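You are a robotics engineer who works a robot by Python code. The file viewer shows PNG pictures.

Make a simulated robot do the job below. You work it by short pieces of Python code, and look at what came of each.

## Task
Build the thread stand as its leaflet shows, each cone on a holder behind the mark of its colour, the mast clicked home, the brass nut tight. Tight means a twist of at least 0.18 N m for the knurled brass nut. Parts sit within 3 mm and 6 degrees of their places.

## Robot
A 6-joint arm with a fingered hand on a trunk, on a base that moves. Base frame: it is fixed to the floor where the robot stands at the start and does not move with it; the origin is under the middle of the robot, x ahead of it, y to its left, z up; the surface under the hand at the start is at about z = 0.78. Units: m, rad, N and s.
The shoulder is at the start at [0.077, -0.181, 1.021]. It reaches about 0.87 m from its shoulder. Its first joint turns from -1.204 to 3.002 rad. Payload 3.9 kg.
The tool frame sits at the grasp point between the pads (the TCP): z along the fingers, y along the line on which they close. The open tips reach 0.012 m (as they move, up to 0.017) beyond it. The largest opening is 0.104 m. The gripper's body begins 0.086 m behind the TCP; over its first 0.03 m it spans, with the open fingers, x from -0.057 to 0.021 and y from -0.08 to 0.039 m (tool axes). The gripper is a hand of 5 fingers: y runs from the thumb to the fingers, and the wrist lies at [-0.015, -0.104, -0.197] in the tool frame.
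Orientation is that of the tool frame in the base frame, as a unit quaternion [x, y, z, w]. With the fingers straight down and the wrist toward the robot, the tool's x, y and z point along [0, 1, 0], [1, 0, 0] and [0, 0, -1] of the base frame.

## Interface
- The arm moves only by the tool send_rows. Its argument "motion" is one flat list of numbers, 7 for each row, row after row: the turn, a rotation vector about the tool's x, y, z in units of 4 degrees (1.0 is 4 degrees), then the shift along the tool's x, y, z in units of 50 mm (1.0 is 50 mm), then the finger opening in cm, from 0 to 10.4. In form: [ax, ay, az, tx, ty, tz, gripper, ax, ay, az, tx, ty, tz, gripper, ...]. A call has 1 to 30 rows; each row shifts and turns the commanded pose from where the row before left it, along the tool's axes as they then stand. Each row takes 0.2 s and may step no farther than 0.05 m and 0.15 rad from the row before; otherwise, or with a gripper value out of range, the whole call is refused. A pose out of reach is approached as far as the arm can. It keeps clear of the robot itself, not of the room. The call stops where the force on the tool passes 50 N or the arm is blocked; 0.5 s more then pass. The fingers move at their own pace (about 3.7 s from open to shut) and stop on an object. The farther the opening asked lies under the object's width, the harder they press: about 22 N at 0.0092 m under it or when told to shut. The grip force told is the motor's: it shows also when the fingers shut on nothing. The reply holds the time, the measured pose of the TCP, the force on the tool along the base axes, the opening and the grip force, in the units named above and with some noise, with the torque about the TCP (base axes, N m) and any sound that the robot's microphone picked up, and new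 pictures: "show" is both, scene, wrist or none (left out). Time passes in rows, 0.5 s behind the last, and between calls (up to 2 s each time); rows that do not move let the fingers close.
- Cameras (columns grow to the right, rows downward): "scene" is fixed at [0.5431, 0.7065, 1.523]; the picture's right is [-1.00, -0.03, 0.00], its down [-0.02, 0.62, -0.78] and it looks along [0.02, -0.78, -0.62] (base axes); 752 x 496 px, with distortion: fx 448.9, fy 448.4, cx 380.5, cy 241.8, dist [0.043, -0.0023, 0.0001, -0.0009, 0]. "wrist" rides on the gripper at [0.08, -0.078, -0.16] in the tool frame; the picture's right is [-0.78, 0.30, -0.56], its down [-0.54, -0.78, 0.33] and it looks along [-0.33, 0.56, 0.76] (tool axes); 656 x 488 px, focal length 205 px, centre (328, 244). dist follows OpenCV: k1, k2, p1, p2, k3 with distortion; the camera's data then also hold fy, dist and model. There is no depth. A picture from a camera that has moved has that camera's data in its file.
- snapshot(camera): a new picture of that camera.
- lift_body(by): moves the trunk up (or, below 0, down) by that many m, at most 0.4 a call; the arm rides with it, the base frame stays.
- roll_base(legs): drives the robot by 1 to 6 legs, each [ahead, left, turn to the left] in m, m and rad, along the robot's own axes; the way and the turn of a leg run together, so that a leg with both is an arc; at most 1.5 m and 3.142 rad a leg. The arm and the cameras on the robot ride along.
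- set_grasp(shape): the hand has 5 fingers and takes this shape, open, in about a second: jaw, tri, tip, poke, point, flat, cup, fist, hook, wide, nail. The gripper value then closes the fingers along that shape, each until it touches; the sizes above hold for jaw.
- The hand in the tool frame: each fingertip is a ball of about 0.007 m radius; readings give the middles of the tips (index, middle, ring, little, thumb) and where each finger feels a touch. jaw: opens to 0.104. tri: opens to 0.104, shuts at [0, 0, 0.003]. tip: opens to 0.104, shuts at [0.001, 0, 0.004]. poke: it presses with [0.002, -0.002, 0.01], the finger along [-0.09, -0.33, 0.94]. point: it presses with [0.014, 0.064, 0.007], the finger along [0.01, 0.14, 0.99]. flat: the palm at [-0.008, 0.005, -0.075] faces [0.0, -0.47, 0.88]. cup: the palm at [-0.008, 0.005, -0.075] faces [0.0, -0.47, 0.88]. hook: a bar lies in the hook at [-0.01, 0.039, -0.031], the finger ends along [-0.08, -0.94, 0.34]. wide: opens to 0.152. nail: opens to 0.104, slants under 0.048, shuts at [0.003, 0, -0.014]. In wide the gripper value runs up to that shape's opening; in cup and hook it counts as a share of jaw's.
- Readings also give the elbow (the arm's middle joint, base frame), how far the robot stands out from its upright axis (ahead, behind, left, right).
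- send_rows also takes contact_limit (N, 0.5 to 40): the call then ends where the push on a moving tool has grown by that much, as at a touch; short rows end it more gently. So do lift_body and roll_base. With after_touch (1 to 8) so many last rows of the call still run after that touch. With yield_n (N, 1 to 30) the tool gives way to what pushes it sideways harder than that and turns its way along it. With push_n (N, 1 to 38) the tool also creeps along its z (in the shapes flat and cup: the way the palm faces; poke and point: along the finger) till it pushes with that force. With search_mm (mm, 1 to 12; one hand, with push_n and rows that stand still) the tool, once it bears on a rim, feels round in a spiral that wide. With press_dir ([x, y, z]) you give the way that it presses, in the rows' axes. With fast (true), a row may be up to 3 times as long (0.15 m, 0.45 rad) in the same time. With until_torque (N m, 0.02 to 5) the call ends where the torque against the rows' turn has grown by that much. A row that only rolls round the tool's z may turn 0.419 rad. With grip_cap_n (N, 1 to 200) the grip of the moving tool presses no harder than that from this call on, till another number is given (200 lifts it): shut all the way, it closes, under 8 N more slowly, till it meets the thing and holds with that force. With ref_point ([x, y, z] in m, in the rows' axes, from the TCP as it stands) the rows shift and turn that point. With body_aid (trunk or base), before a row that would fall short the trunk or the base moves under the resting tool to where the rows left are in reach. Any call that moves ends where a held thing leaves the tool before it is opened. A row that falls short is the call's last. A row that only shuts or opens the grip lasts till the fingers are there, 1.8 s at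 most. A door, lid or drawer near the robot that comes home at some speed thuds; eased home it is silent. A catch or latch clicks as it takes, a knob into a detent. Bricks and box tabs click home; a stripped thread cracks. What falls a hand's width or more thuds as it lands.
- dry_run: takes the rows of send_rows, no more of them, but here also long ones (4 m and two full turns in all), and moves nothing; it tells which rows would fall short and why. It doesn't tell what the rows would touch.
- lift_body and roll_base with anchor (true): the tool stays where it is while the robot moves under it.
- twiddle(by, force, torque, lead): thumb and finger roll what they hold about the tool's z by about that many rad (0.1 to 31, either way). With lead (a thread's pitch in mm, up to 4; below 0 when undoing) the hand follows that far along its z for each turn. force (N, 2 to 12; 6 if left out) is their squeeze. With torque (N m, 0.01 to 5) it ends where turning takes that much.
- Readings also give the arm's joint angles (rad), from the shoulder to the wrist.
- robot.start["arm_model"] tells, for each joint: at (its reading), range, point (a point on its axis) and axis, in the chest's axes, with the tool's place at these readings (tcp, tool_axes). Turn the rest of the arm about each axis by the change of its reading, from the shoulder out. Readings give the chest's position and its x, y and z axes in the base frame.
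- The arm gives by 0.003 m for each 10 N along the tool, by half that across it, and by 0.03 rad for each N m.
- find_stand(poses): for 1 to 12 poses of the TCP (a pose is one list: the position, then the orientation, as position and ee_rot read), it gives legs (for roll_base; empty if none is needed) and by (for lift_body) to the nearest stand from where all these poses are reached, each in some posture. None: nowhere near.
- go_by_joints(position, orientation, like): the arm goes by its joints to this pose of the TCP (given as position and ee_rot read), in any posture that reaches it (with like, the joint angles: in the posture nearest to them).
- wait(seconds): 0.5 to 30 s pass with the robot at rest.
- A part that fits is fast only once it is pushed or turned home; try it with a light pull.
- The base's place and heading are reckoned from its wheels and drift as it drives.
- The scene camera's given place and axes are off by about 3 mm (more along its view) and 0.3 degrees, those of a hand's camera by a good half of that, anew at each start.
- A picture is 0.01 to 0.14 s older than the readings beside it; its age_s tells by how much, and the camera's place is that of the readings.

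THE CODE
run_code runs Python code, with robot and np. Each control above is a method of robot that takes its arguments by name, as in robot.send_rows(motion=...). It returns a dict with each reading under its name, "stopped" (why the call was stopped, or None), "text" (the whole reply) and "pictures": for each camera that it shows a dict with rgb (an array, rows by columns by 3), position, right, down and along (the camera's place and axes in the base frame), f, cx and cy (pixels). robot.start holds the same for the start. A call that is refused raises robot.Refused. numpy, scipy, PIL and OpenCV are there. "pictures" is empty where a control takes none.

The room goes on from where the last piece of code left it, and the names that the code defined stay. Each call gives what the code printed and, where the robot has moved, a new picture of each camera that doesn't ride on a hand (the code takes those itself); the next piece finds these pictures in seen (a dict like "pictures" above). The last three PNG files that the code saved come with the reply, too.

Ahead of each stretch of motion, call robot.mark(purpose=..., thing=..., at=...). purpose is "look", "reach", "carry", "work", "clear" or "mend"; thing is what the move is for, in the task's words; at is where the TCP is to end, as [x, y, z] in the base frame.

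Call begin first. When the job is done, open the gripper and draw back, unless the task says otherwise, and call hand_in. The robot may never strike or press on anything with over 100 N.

Request:
begin()

```text
The code runs in /workdir/runs/start0.
time_s: 0.0
position: [0.3013, -0.5825, 1.1624]
ee_rot: [0.707, 0.707, 0.0, -0.001]
force: [0.7, 0.1, 0.0]
moment: [-0.01, -0.03, -0.01]
finger_gap: 0.1039
finger_force: 0.1
shape: jaw
fingertips: [[0.0056, 0.058, 0.0033], [-0.0106, 0.0593, 0.0037], [-0.028, 0.0591, 0.0003], [-0.0433, 0.0571, -0.0191], [-0.0001, -0.0591, 0.002]]
joint angles: [1.031, 2.005, 0.0, 1.496, 1.991, -1.73, -0.072]
elbow: [0.0006, -0.4827, 1.1415]
trunk travel left (down, up): [-0.142, 0.315]
robot x, y, heading: [-0.0015, 0.0001, 0.0]
stands out: [0.378, 0.284, 0.284, 0.644]
chest position: [0.0392, -0.0052, 1.0299]
chest axes: [[0.9665, 0.0011, -0.2566], [0.0, 1.0, 0.0043], [0.2566, -0.0042, 0.9665]]
at 0 s; pictures: scene
```

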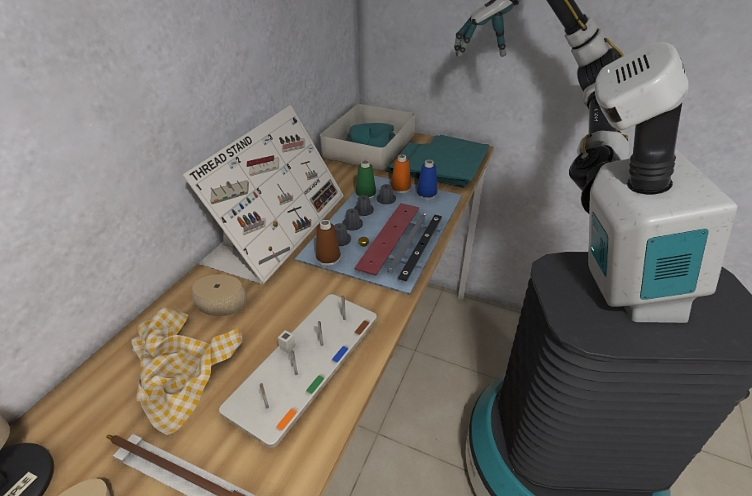

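```python
from PIL import Image
import cv2
print(robot.start.keys())
print(robot.start['arm_model'])
s=robot.snapshot(camera='scene'); 
p=s['pictures']['scene']
print({k:v for k,v in p.items() if k!='rgb'})
Image.fromarray(p['rgb']).save('s0.png')
im=Image.fromarray(p['rgb'])
im.crop((175,95,355,290)).resize((1080,1170),Image.LANCZOS).save('leaf.png')
im.crop((290,140,480,310)).resize((1140,1020),Image.LANCZOS).save('parts.png')
w=robot.snapshot(camera='wrist')['pictures']['wrist']
print({k:v for k,v in w.items() if k!='rgb'})
Image.fromarray(w['rgb']).save('w0.png')
```

```text
dict_keys(['stopped', 'text', 'time_s', 'position', 'ee_rot', 'force', 'moment', 'finger_gap', 'finger_force', 'shape', 'fingertips', 'joint angles', 'elbow', 'trunk travel left (down, up)', 'robot x, y, heading', 'stands out', 'chest position', 'chest axes', 'pictures', 'arm_model'])
{'at': [1.03236, 2.00469, 0.0, 1.49505, 1.99229, -1.73049, -0.07208], 'range': [[-1.15192, 2.96706], [-0.40143, 2.56563], [0.0, 0.0], [0.03491, 2.51327], [-2.86234, 2.86234], [-2.00713, 2.00713], [-3.00197, 3.00197]], 'point': [[0.0387, -0.1072, 0.0013], [0.0386, -0.1769, 0.0016], [0.0026, -0.2668, 0.0234], [-0.066, -0.4766, 0.0998], [-0.0311, -0.51, 0.189], [0.0656, -0.5851, 0.3659], [0.1089, -0.5854, 0.3319]], 'axis': [[-0.0011, -1.0, 0.0042], [-0.512, -0.003, -0.859], [0.0, 0.0, 0.0], [-0.7789, 0.4233, 0.4628], [0.4831, -0.0655, 0.8731], [-0.0462, -0.9977, -0.0493], [0.7864, -0.0059, -0.6177]], 'slides': [False, False, False, False, False, False, False], 'tcp': [0.2172, -0.5715, 0.2019], 'tool_axes': [[0.0018, 1.0, -0.0074], [0.9666, 0.0002, 0.2563], [0.2563, -0.0076, -0.9666]]}
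{'position': array([0.5431, 0.7065, 1.523 ]), 'right': array([-0.9997, -0.0259,  0.    ]), 'down': array([-0.0161,  0.6211, -0.7835]), 'along': array([ 0.0203, -0.7833, -0.6213]), 'f': 448.9, 'cx': 380.5, 'cy': 241.8, 'fy': 448.4, 'dist': array([ 0.043 , -0.0023,  0.0001, -0.0009,  0.    ]), 'model': 'radial', 'age_s': 0.029}
{'position': array([ 0.2241, -0.5021,  1.3238]), 'right': array([ 0.2963, -0.7767,  0.5559]), 'down': array([-0.7774, -0.5342, -0.332 ]), 'along': array([ 0.5548, -0.3338, -0.7621]), 'f': 205.4, 'cx': 328.0, 'cy': 244.0, 'age_s': 0.026}
at 0 s; pictures: leaf.png, parts.png, w0.png
```

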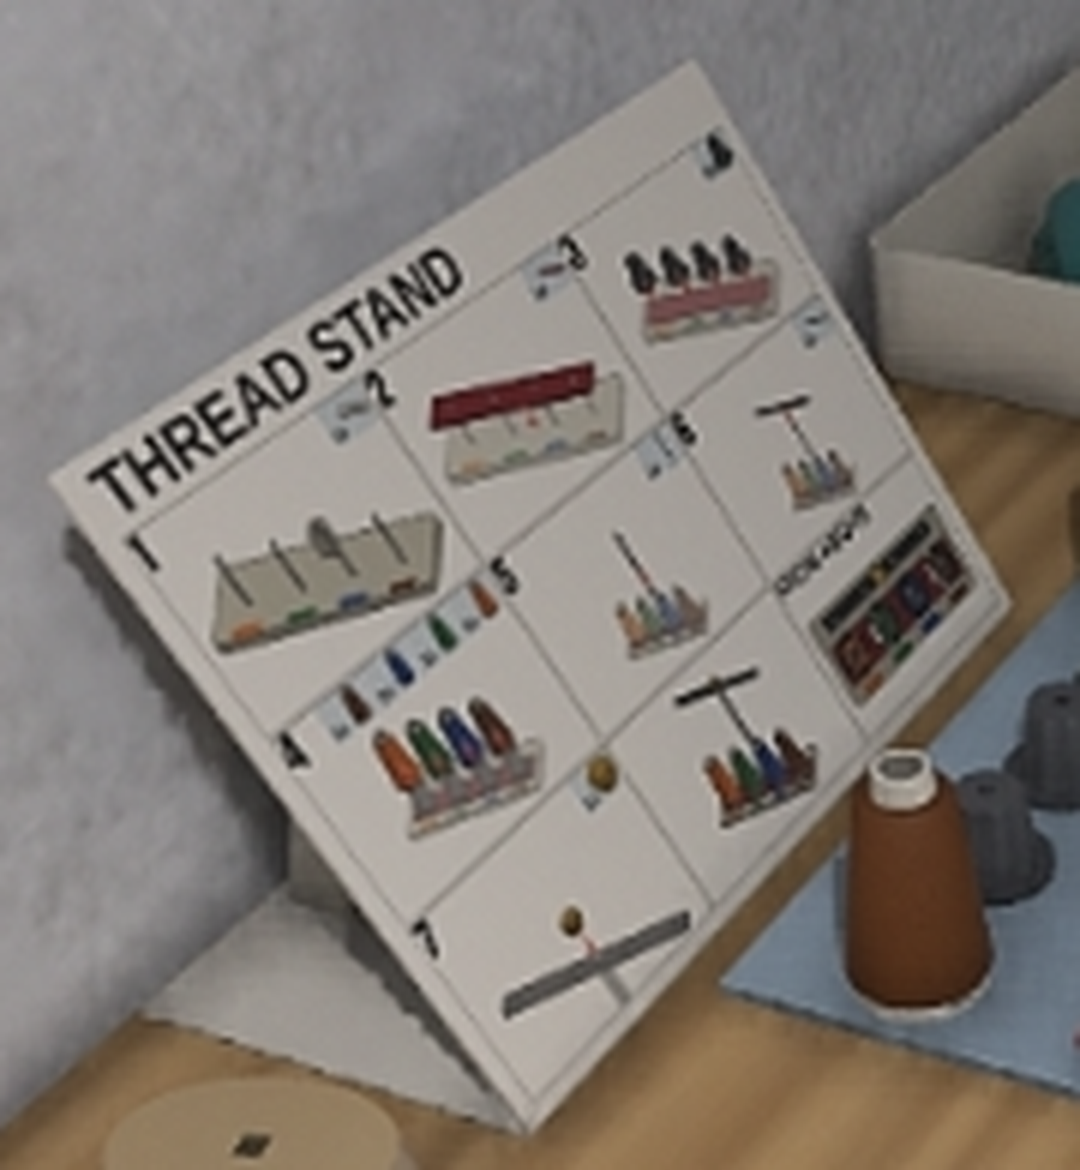

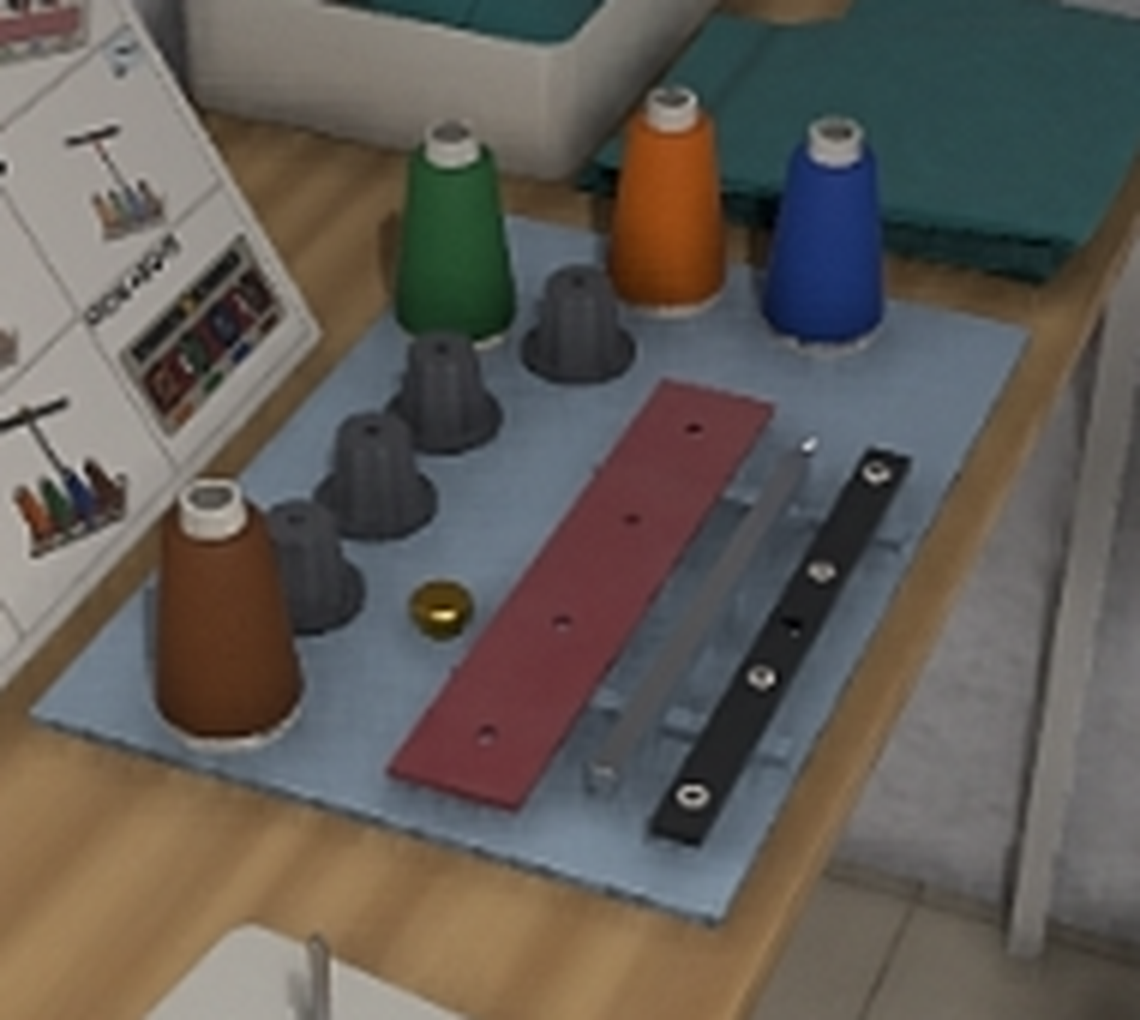

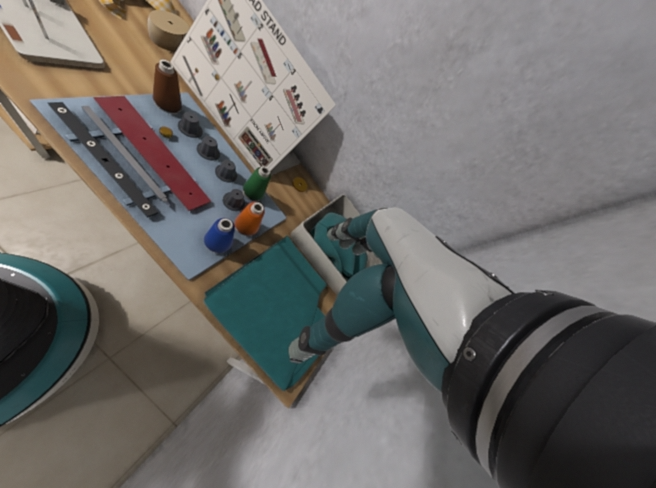

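```python
from scipy.spatial.transform import Rotation as Rot
def avg(cam,n=8):
    ps=[robot.snapshot(camera=cam)['pictures'][cam] for _ in range(n)]
    p=dict(ps[0]); p['rgb']=np.mean([q['rgb'].astype(float) for q in ps],0).round().astype(np.uint8)
    for k in ['position','right','down','along']: p[k]=np.mean([q[k] for q in ps],0)
    return p
def Kof(p): return np.array([[p['f'],0,p['cx']],[0,p.get('fy',p['f']),p['cy']],[0,0,1.]])
def Rof(p): return np.array([p['right'],p['down'],p['along']])
def proj(p,X):
    X=np.atleast_2d(np.array(X,float)); c=(X-p['position'])@Rof(p).T
    x=c[:,0]/c[:,2]; y=c[:,1]/c[:,2]
    if 'dist' in p:
        k1,k2,p1,p2,k3=p['dist']; r2=x*x+y*y; f=1+k1*r2+k2*r2**2+k3*r2**3
        x,y=x*f+2*p1*x*y+p2*(r2+2*x*x), y*f+p1*(r2+2*y*y)+2*p2*x*y
    return np.c_[x*p['f']+p['cx'],y*p.get('fy',p['f'])+p['cy']]
def ray(p,uv):
    uv=np.array(uv,float).reshape(1,1,2)
    xy=cv2.undistortPoints(uv,Kof(p),np.array(p.get('dist',np.zeros(5))))[0,0]
    d=np.array([xy[0],xy[1],1])@Rof(p); return d/np.linalg.norm(d)
def onz(p,uv,z):
    d=ray(p,uv); return p['position']+d*(z-p['position'][2])/d[2]
def tri(obs):
    A=np.zeros((3,3));b=np.zeros(3)
    for p,uv in obs:
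        d=ray(p,uv);M=np.eye(3)-np.outer(d,d);A+=M;b+=M@p['position']
    X=np.linalg.solve(A,b)
    return X,[np.round(proj(p,X)[0]-uv,2) for p,uv in obs]
from PIL import ImageDraw
def crop(p,box,sc,name,grid=10,pts=None,gain=1.0):
    x0,y0,x1,y1=box
    a=np.clip(p['rgb'].astype(float)*gain,0,255).astype(np.uint8)
    im=Image.fromarray(a).crop(box).resize(((x1-x0)*sc,(y1-y0)*sc),Image.BICUBIC)
    d=ImageDraw.Draw(im)
    if grid:
        for x in range((x0//grid+1)*grid,x1,grid):
            X=(x-x0+.5)*sc; d.line([(X,0),(X,8)],fill=(255,255,0)); d.text((X+2,8),str(x),fill=(255,255,0))
            for y in range((y0//grid+1)*grid,y1,grid):
                Y=(y-y0+.5)*sc; d.ellipse([X-1,Y-1,X+1,Y+1],fill=(255,255,0))
        for y in range((y0//grid+1)*grid,y1,grid):
            Y=(y-y0+.5)*sc; d.line([(0,Y),(8,Y)],fill=(255,255,0)); d.text((10,Y-5),str(y),fill=(255,255,0))
    if pts is not None:
        for u,v in proj(p,pts):
            X=(u-x0+.5)*sc;Y=(v-y0+.5)*sc; d.ellipse([X-2,Y-2,X+2,Y+2],fill=(0,255,255))
    im.save(name)
np.set_printoptions(precision=4,suppress=True,linewidth=150)
S0=avg('scene',12); W0=avg('wrist',12)
src=np.float32([[175+50/6,95+478/6],[175+693/6,95+60/6],[175+1012/6,95+603/6],[175+530/6,95+1135/6]])-0.5
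H=cv2.getPerspectiveTransform(src,np.float32([[0,0],[1300,0],[1300,1000],[0,1000]]))
Image.fromarray(cv2.warpPerspective(S0['rgb'],H,(1300,1000),flags=cv2.INTER_LANCZOS4)).save('leaf.png')
crop(W0,(0,0,340,290),4,'w0.png',grid=20)
crop(S0,(210,280,390,455),7,'base.png')
```

```text
at 0 s; pictures: leaf.png, w0.png, base.png
```

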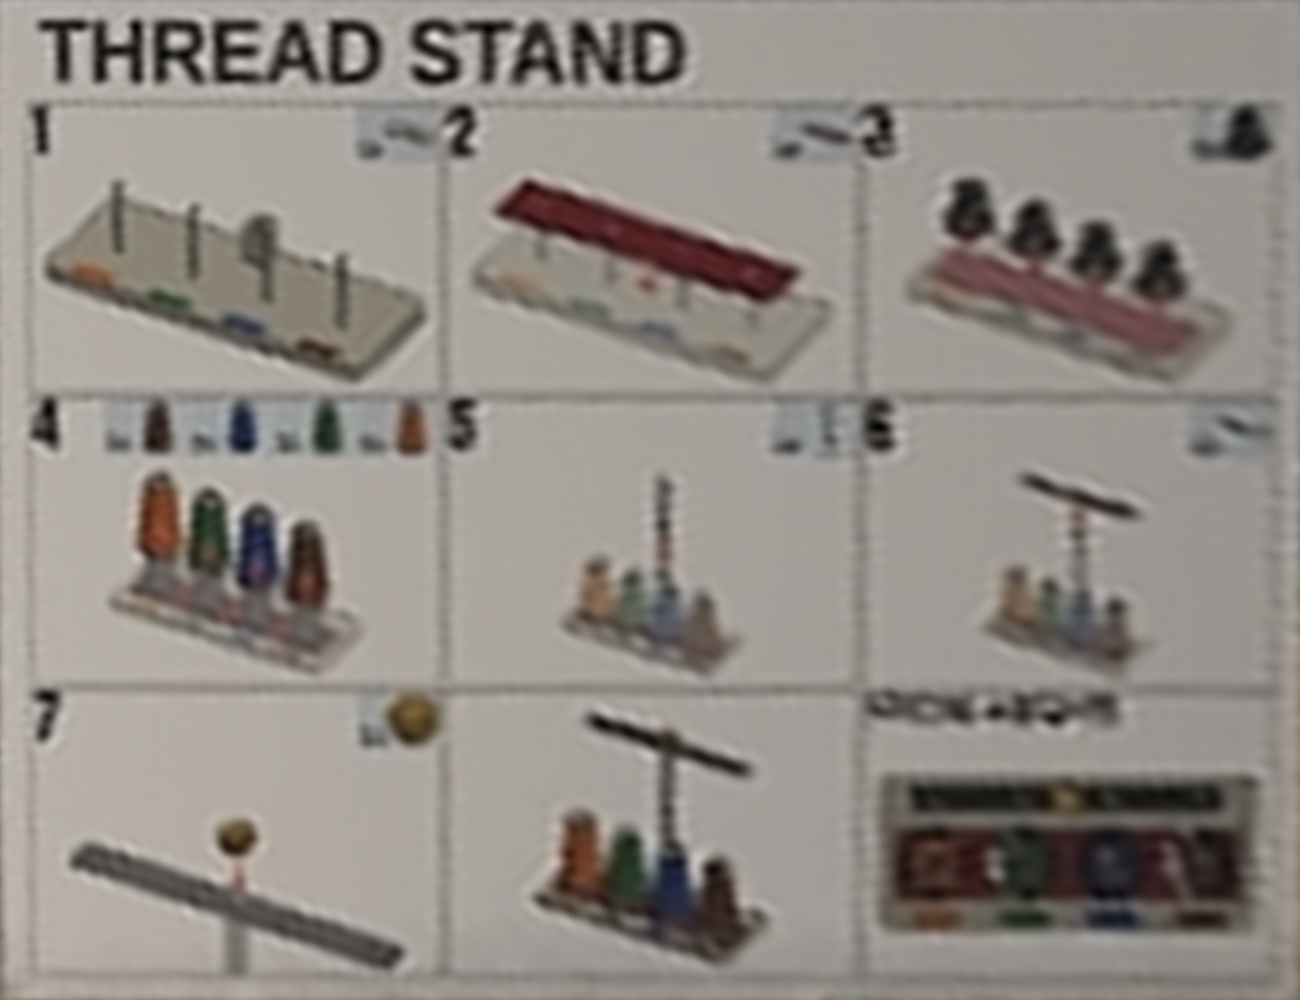

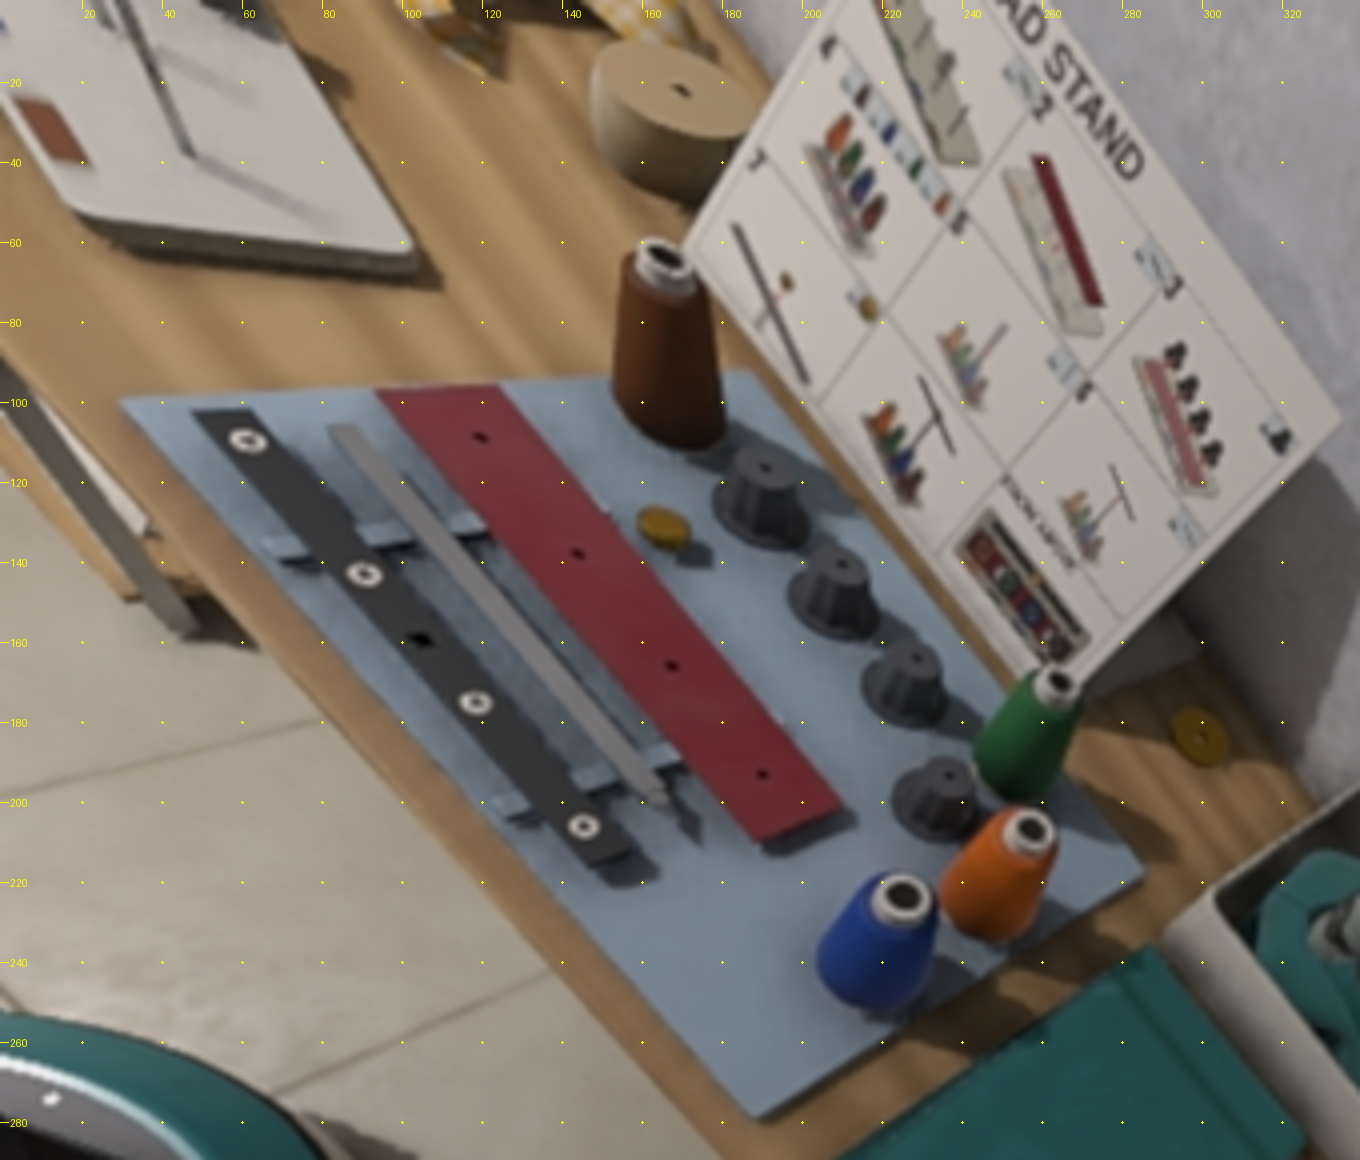

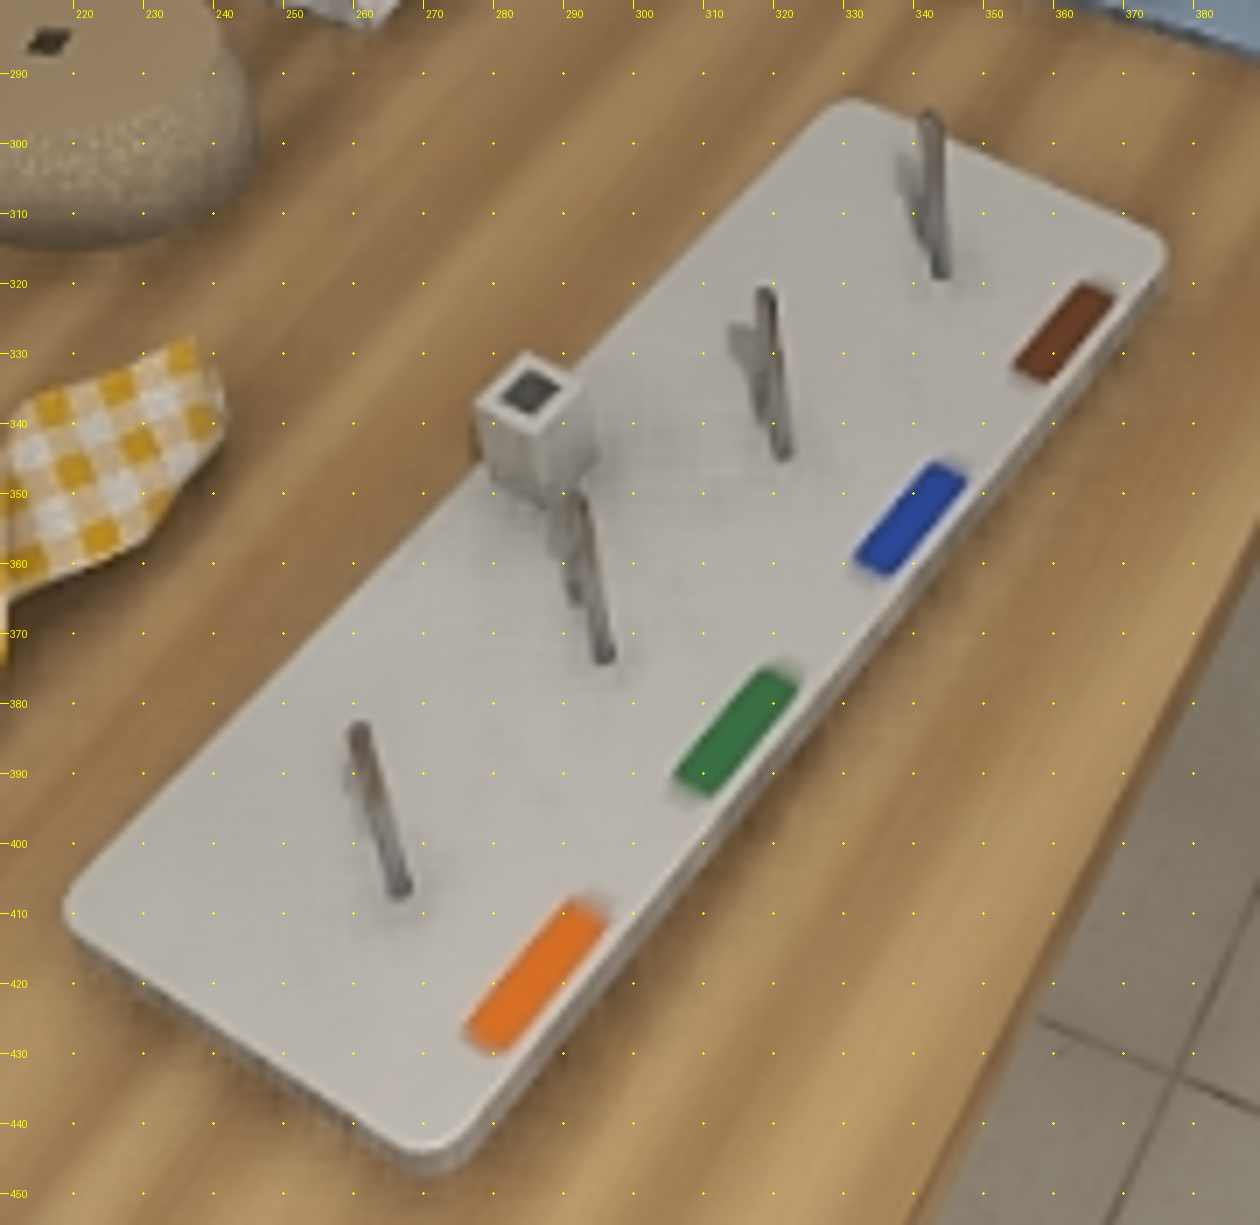

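```python
crop(S0,(345,195,455,295),12,'a.png')
crop(S0,(305,145,445,275),9,'b.png')
crop(W0,(40,85,220,225),8,'c.png')
```

```text
at 0 s; pictures: a.png, b.png, c.png
```

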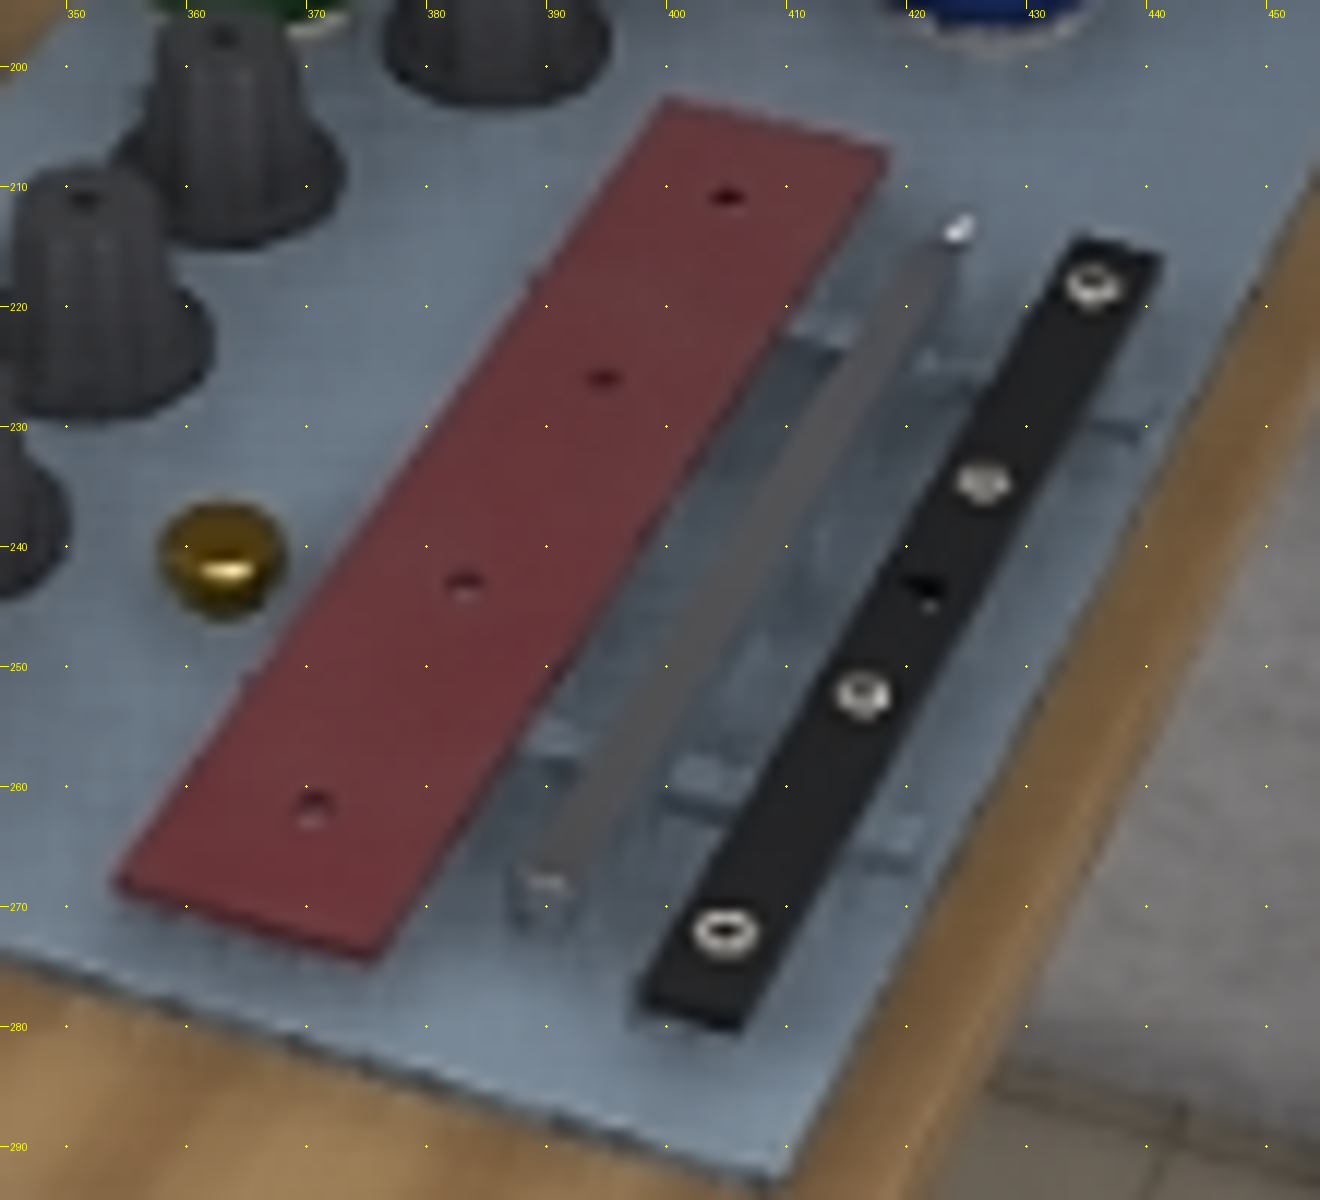

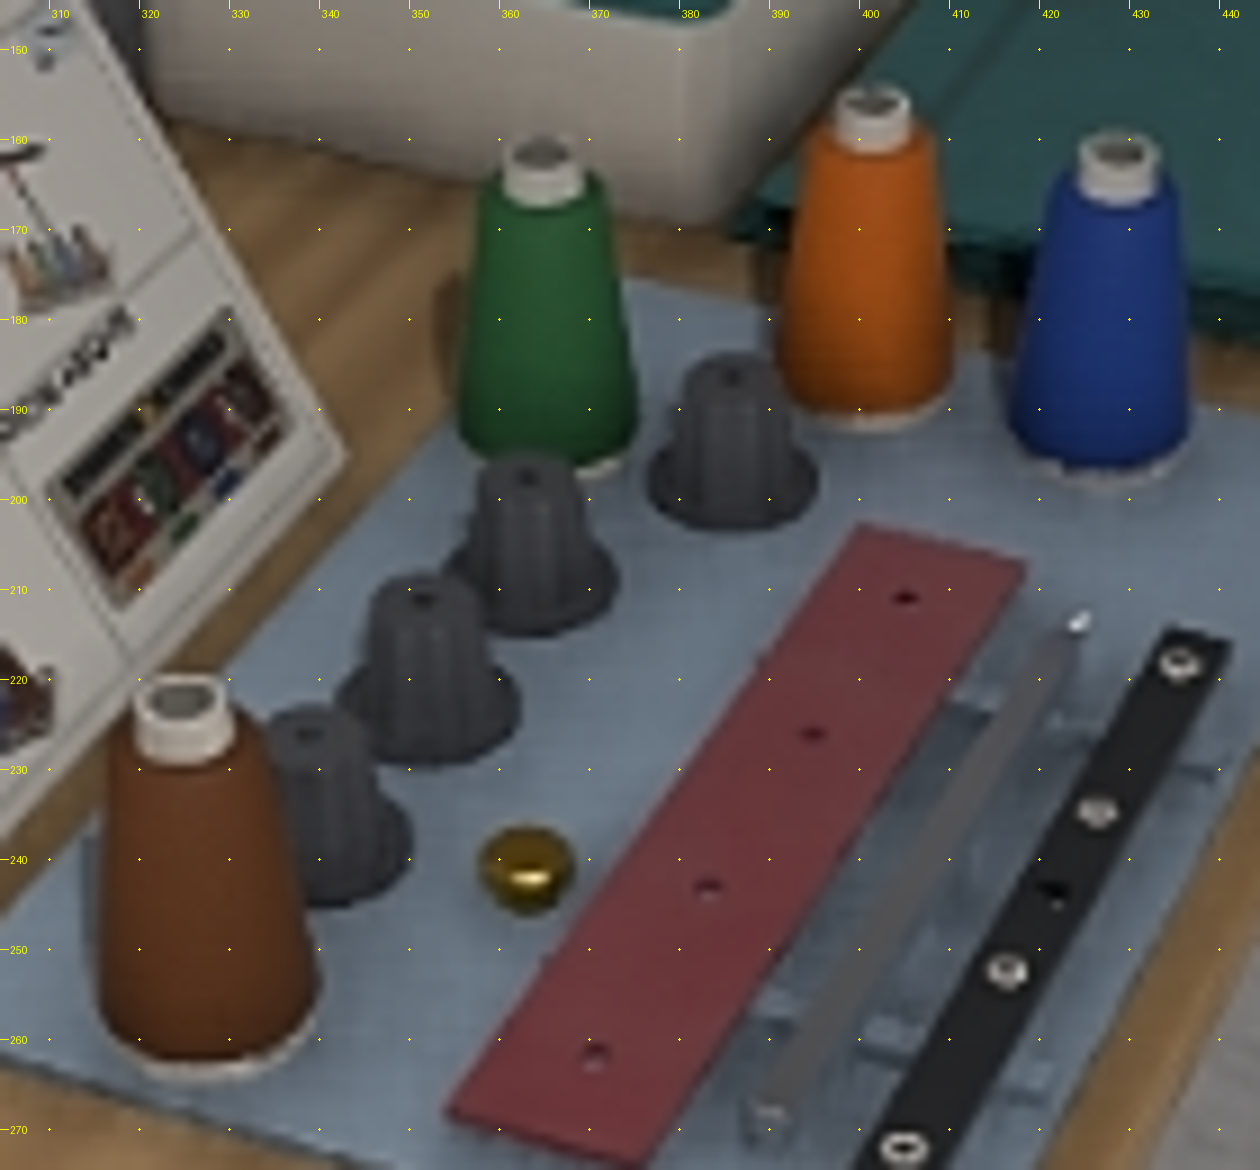

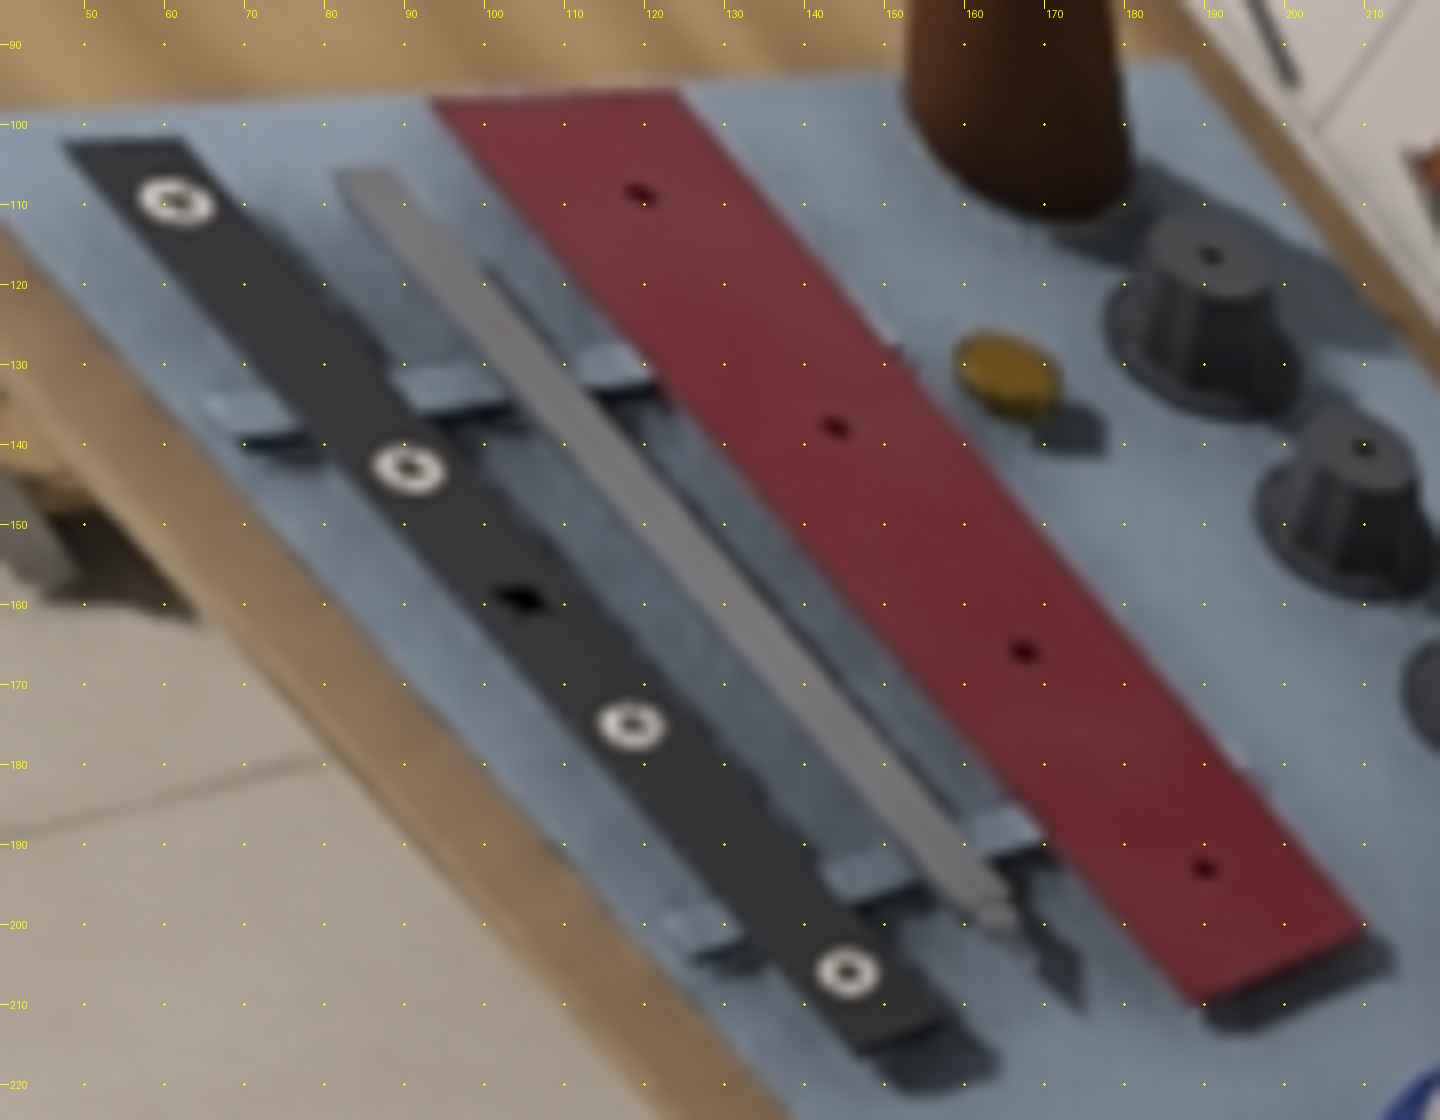

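```python
def cp(box,sc): return lambda X,Y:(box[0]+X/sc-.5,box[1]+Y/sc-.5)
a=cp((345,195),12);b=cp((305,145),9);c=cp((40,85),8);d=cp((0,0),4);e=cp((210,280),7)
F0={'h1':(a(313,803),c(641,194)),'h2':(a(464,581),c(836,428)),'h3':(a(603,378),c(1024,652)),'h4':(a(727,196),c(1205,869)),
'sc1':(a(110,880),c(680,90)),'sc2':(a(378,955),c(425,98)),'sc3':(a(893,149),c(1193,1007)),'sc4':(a(665,96),c(1367,927)),
'e1':(a(725,930),c(177,201)),'e2':(a(863,692),c(409,468)),'e3':(a(983,481),c(632,725)),'e4':(a(1093,284),c(848,972)),'ec':(a(925,586),c(521,599)),
'bc1':(a(637,998),c(182,137)),'bc2':(a(742,1018),c(60,143)),'bc3':(a(1163,256),c(860,1052)),'bc4':(a(1073,235),c(945,1013)),
'ho1':(b(308,733),c(1212,256)),'ho2':(b(423,600),c(1365,448)),'ho3':(b(527,477),d(915,657)),'ho4':(b(733,376),d(949,775)),
'brown':(b(182,700),d(664,257)),'green':(b(541,154),d(1059,682)),'orange':(b(873,103),d(1031,829)),'blue':(b(1120,152),d(903,895)),
'nut':(a(223,540),c(1008,370)),'m1':(a(545,878),c(360,170)),'m2':(a(935,255),c(985,895)),'mtip':(a(962,222),c(1003,920)),
'pin1b':(e(940,274),d(190,153)),'mat1':(a(778,1185),d(120,401)),'brownmark':(e(1064,332),d(52,132))}
P0={}
for k,(u,v) in F0.items():
    X,r=tri([(S0,u),(W0,v)]);P0[k]=X;print(k,X,r)
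for k,u in dict(p1=e(940,274),p2=e(783,455),p3=e(604,657),p4=e(401,890),c1=e(845,88),c2=e(1180,243),c3=e(432,1170),c4=e(48,908)).items():
    print(k,onz(S0,u,P0['pin1b'][2]))
```

```text
h1 [ 0.5871 -0.1226  0.8023] [array([0.7 , 0.39]), array([ 0.84, -0.39])]
h2 [ 0.5577 -0.1965  0.8018] [array([0.75, 0.41]), array([ 0.9 , -0.47])]
h3 [ 0.528  -0.2704  0.8021] [array([0.71, 0.38]), array([ 0.85, -0.49])]
h4 [ 0.4986 -0.3439  0.8017] [array([0.75, 0.4 ]), array([ 0.89, -0.57])]
sc1 [ 0.6275 -0.1011  0.7998] [array([0.55, 0.32]), array([ 0.62, -0.3 ])]
sc2 [ 0.5732 -0.0793  0.8011] [array([0.41, 0.2 ]), array([ 0.51, -0.2 ])]
sc3 [ 0.4586 -0.3671  0.8003] [array([0.72, 0.34]), array([ 0.87, -0.57])]
sc4 [ 0.5123 -0.3865  0.801 ] [array([0.92, 0.54]), array([ 1.05, -0.73])]
e1 [ 0.5041 -0.0833  0.8054] [array([0.68, 0.28]), array([ 1.  , -0.33])]
e2 [ 0.4741 -0.1574  0.8057] [array([0.66, 0.26]), array([ 0.95, -0.38])]
e3 [ 0.4449 -0.2309  0.8052] [array([0.75, 0.29]), array([ 1.06, -0.51])]
e4 [ 0.4154 -0.3052  0.8056] [array([0.83, 0.31]), array([ 1.15, -0.65])]
ec [ 0.4594 -0.194   0.805 ] [array([0.71, 0.27]), array([ 1.02, -0.45])]
bc1 [ 0.5219 -0.0676  0.8016] [array([0.49, 0.2 ]), array([ 0.69, -0.23])]
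bc2 [ 0.5014 -0.0607  0.8032] [array([0.55, 0.21]), array([ 0.83, -0.25])]
bc3 [ 0.3984 -0.32    0.8036] [array([0.69, 0.24]), array([ 0.96, -0.56])]
bc4 [ 0.4187 -0.3267  0.8043] [array([0.72, 0.27]), array([ 0.96, -0.58])]
ho1 [ 0.6739 -0.2276  0.8306] [array([0.68, 0.53]), array([ 0.72, -0.48])]
ho2 [ 0.6461 -0.2964  0.8303] [array([0.61, 0.48]), array([ 0.67, -0.46])]
ho3 [ 0.6181 -0.3646  0.8304] [array([0.74, 0.58]), array([ 0.82, -0.58])]
ho4 [ 0.5543 -0.4265  0.8308] [array([0.73, 0.52]), array([ 0.83, -0.6 ])]
brown [ 0.6959 -0.151   0.8976] [array([0.59, 0.5 ]), array([ 0.66, -0.45])]
green [ 0.6168 -0.4505  0.8972] [array([0.73, 0.71]), array([ 0.91, -0.69])]
orange [ 0.5102 -0.4882  0.8977] [array([0.67, 0.52]), array([ 0.86, -0.65])]
blue [ 0.4315 -0.4567  0.8982] [array([0.66, 0.37]), array([ 0.89, -0.65])]
nut [ 0.61   -0.208   0.8027] [array([0.77, 0.49]), array([ 0.85, -0.49])]
m1 [ 0.5394 -0.0945  0.808 ] [array([0.8 , 0.38]), array([ 1.09, -0.41])]
m2 [ 0.4521 -0.3131  0.8077] [array([0.56, 0.24]), array([ 0.72, -0.42])]
mtip [ 0.4462 -0.3217  0.8114] [array([0.37, 0.15]), array([ 0.47, -0.28])]
pin1b [0.6374 0.0585 0.797 ] [array([0.44, 0.22]), array([ 0.53, -0.16])]
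mat1 [ 0.4946 -0.032   0.7866] [array([0.48, 0.17]), array([ 0.74, -0.19])]
brownmark [0.5979 0.0806 0.797 ] [array([0.6 , 0.28]), array([ 0.82, -0.19])]
p1 [0.6384 0.0578 0.797 ]
p2 [0.6772 0.1275 0.797 ]
p3 [0.7166 0.1963 0.797 ]
p4 [0.7555 0.2658 0.797 ]
c1 [ 0.6765 -0.0214  0.797 ]
c2 [0.5655 0.0433 0.797 ]
c3 [0.7318 0.3368 0.797 ]
c4 [0.8424 0.272  0.797 ]
at 0 s; pictures: none, as the robot has not moved
```

```python
def height(p,uv,xy):
    d=ray(p,uv); o=p['position']; s=np.dot(np.array(xy[:2])-o[:2],d[:2])/np.dot(d[:2],d[:2]); return o+s*d
zb=0.797
for bs,tp in [(e(940,273),e(930,116)),(e(783,454),e(765,293)),(e(604,657),e(575,497)),(e(401,890),e(357,730))]:
    B=onz(S0,bs,zb); print(B,height(S0,tp,B))
B=onz(S0,e(548,510),zb); T=height(S0,e(530,430),B); print('socket corner',B,T)
for u in [e(527,351),e(583,378),e(530,430),e(475,402),e(530,391),e(530,370),e(562,386),e(531,415),e(498,398)]: print(onz(S0,u,T[2]))
# table edge, leaflet
for u in [(322,495),(420,292),(494,146)]: print('edge',onz(S0,u,0.784))
for u,v in [((175+693/6,95+60/6),d(1341,417)),((175+530/6,95+1135/6),d(682,247))]: print('leaf',tri([(S0,u),(W0,v)]))
print('wall',onz(S0,(200,264),0.784),onz(S0,(10,422),0.784))
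AM=robot.start['arm_model']
q0=np.array(AM['at']);PT=np.array(AM['point']);AX=np.array(AM['axis']);RG=np.array(AM['range'])
TA=np.array(AM['tool_axes'])
def fk(q,pts=False):
    R=np.eye(3);t=np.zeros(3);P=[]
    for i in range(7):
        P.append(R@PT[i]+t)
        if i==2: continue
        Ri=Rot.from_rotvec(AX[i]/np.linalg.norm(AX[i])*(q[i]-q0[i])).as_matrix()
        t=R@(PT[i]-Ri@PT[i])+t; R=R@Ri
    out=(R@np.array(AM['tcp'])+t,R@TA.T)
    return out+(np.array(P),) if pts else out
st=robot.start
CP=np.array(st['chest position']);CA=np.array(st['chest axes']).T
p_,R_,P_=fk(np.array(st['joint angles']),True)
print(CP+CA@p_,CA@R_,CP+P_@CA.T)
```

```text
[0.6384 0.0574 0.797 ] [0.638  0.0573 0.8646]
[0.6773 0.1272 0.797 ] [0.6768 0.1271 0.8656]
[0.7166 0.1963 0.797 ] [0.7163 0.1962 0.8649]
[0.7555 0.2658 0.797 ] [0.7556 0.2658 0.8653]
socket corner [0.741  0.1482 0.797 ] [0.7415 0.1484 0.8321]
[0.7478 0.1205 0.8321]
[0.7303 0.1299 0.8321]
[0.7415 0.1484 0.8321]
[0.7587 0.139  0.8321]
[0.7442 0.1348 0.8321]
[0.7456 0.1273 0.8321]
[0.7356 0.1329 0.8321]
[0.7423 0.1432 0.8321]
[0.7526 0.1375 0.8321]
edge [0.6406 0.4031 0.784 ]
edge [ 0.4707 -0.0399  0.784 ]
edge [ 0.1723 -0.7923  0.784 ]
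leaf (array([ 0.8225, -0.4995,  1.0429]), [array([0.24, 0.5 ]), array([ 0.45, -0.38])])
leaf (array([ 0.8389, -0.0563,  0.7844]), [array([0.09, 0.07]), array([ 0.08, -0.05])])
wall [ 1.0116 -0.1251  0.784 ] [1.1908 0.2904 0.784 ]
[ 0.3011 -0.5774  1.1667] [[ 0.0004  1.     -0.0017]
 [ 1.     -0.0004 -0.005 ]
 [-0.005  -0.0017 -1.    ]] [[ 0.0769 -0.1124  1.0208]
 [ 0.0769 -0.1821  1.0208]
 [ 0.0477 -0.2721  1.0508]
 [ 0.0011 -0.4822  1.1414]
 [ 0.0579 -0.5159  1.2185]
 [ 0.197  -0.5915  1.3642]
 [ 0.23   -0.5917  1.3201]]
at 0 s; pictures: none, as the robot has not moved
```

```python
from scipy.optimize import least_squares
def Rz(a): return Rot.from_euler('z',a,degrees=True).as_matrix()
def Rx(a): return Rot.from_euler('x',a,degrees=True).as_matrix()
def Ry(a): return Rot.from_euler('y',a,degrees=True).as_matrix()
RD=np.array([[0,1,0],[1,0,0],[0,0,-1.]])
def down(yaw): return Rz(yaw)@RD
IDX=[0,1,3,4,5,6]
def ik(p,R,cp_,ca,seed):
    pl=ca.T@(np.array(p)-cp_);Rl=ca.T@R
    def f(x):
        q=np.zeros(7);q[IDX]=x;pp,RR=fk(q)
        return np.r_[pp-pl,0.2*Rot.from_matrix(RR@Rl.T).as_rotvec()]
    x0=np.clip(np.array(seed)[IDX],RG[IDX,0]+1e-3,RG[IDX,1]-1e-3)
    s=least_squares(f,x0,bounds=(RG[IDX,0],RG[IDX,1]),max_nfev=60)
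    q=np.zeros(7);q[IDX]=s.x
    return q,np.linalg.norm(s.fun)
def ikall(p,R,cp_,ca,n=12):
    rng=np.random.default_rng(0);out=[]
    for i in range(n):
        q,er=ik(p,R,cp_,ca,q0 if i==0 else rng.uniform(RG[:,0],RG[:,1]))
        if er<1e-3 and not any(np.abs(q-o).max()<.05 for o in out): out.append(q)
    return out
tv=Rz(68.2)[:,0];nv=Rz(-21.8)[:,0];Z=np.array([0,0,1.])
keys={'strip':([0.53,-0.265,0.80],down(-21.8)),'green':([0.617,-0.45,0.86],down(-21.8)),'blue':([0.43,-0.457,0.86],down(-21.8)),
'brown':([0.696,-0.151,0.86],down(-21.8)),'pin4':([0.7555,0.266,0.83],down(-29.4)),'pin4up':([0.7555,0.266,1.0],down(-29.4)),'pin1':([0.638,0.058,0.83],down(-29.4)),
'top':([0.744,0.135,1.09],down(-29.4)),'bar':([0.459,-0.194,0.80],down(-21.8)),
'mastpick':([0.48,-0.24,0.803],down(-21.8)@Ry(35)),
'mastA':([0.744,0.135,0.98],down(-29.4)@Ry(-55)),'mastB':([0.744,0.135,0.98],down(60.6)@Ry(-55))}
def chest(x,y,h,dz): return np.array([x,y,0])+Rz(h)@CP+Z*dz,Rz(h)@CA
for cand in [(0.16,0.22,-21.8,0.15),(0.15,0.2,0,0.15)]:
    print(cand);cp_,ca=chest(*cand)
    for k,(p,R) in keys.items():
        for q in ikall(p,R,cp_,ca,8): print('  ',k,q.round(2),(cp_+ca@fk(q,True)[2][3]).round(2))
print(robot.find_stand(poses=[list(p)+list(Rot.from_matrix(R).as_quat()) for p,R in keys.values()]))
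```

```text
(0.16, 0.22, -21.8, 0.15)
   strip [ 0.35  0.38  0.    2.02  0.33 -1.44  0.16] [ 0.17 -0.11  0.87]
   strip [ 0.36  0.79  0.    1.81 -2.43  1.2  -2.96] [ 0.13 -0.22  0.94]
   strip [-0.79  2.29  0.    1.9  -0.22 -0.42  2.5 ] [ 0.26 -0.28  1.25]
   green [ 0.99  0.5   0.    1.19  0.51 -1.32 -0.18] [ 0.31 -0.2   0.98]
   green [-0.91  2.46  0.    1.27  0.98  0.19  1.51] [ 0.32 -0.26  1.24]
   green [ 1.02  0.68  0.    0.91 -2.4   1.18  2.71] [ 0.27 -0.25  1.01]
   blue [-0.31  1.69  0.    1.38 -1.    0.43  2.66] [ 0.08 -0.3   1.19]
   blue [ 0.13  1.37  0.    1.34 -1.55  0.78  2.82] [ 0.06 -0.29  1.1 ]
   brown [ 0.79 -0.25  0.    1.64 -0.25 -1.53 -0.02] [0.37 0.03 0.91]
   bar [ 0.07  0.33  0.    2.34  0.22 -1.48  0.23] [ 0.1  -0.07  0.86]
   bar [ 0.07  1.01  0.    2.16 -2.46  1.14 -2.6 ] [ 0.06 -0.24  0.99]
   bar [-0.78  2.06  0.    2.26 -0.14 -0.75  2.17] [ 0.2  -0.3   1.23]
   mastpick [-0.07  1.1   0.    2.04  1.3  -0.65  0.47] [ 0.04 -0.24  1.02]
   mastpick [ 0.01  1.04  0.    1.62 -1.4   0.72  2.99] [ 0.05 -0.24  1.  ]
(0.15, 0.2, 0, 0.15)
   brown [ 0.53  0.36  0.    1.98  0.12 -1.64  0.44] [ 0.34 -0.1   0.88]
   brown [ 0.54  0.81  0.    1.84 -2.6   1.47 -2.61] [ 0.32 -0.22  0.96]
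   brown [-0.6   2.3   0.    2.04  0.4  -0.61  2.25] [ 0.41 -0.23  1.29]
{'stopped': None, 'text': 'legs: None\nby: None', 'legs': None, 'by': None, 'pictures': {}}
at 0 s; pictures: scene
```

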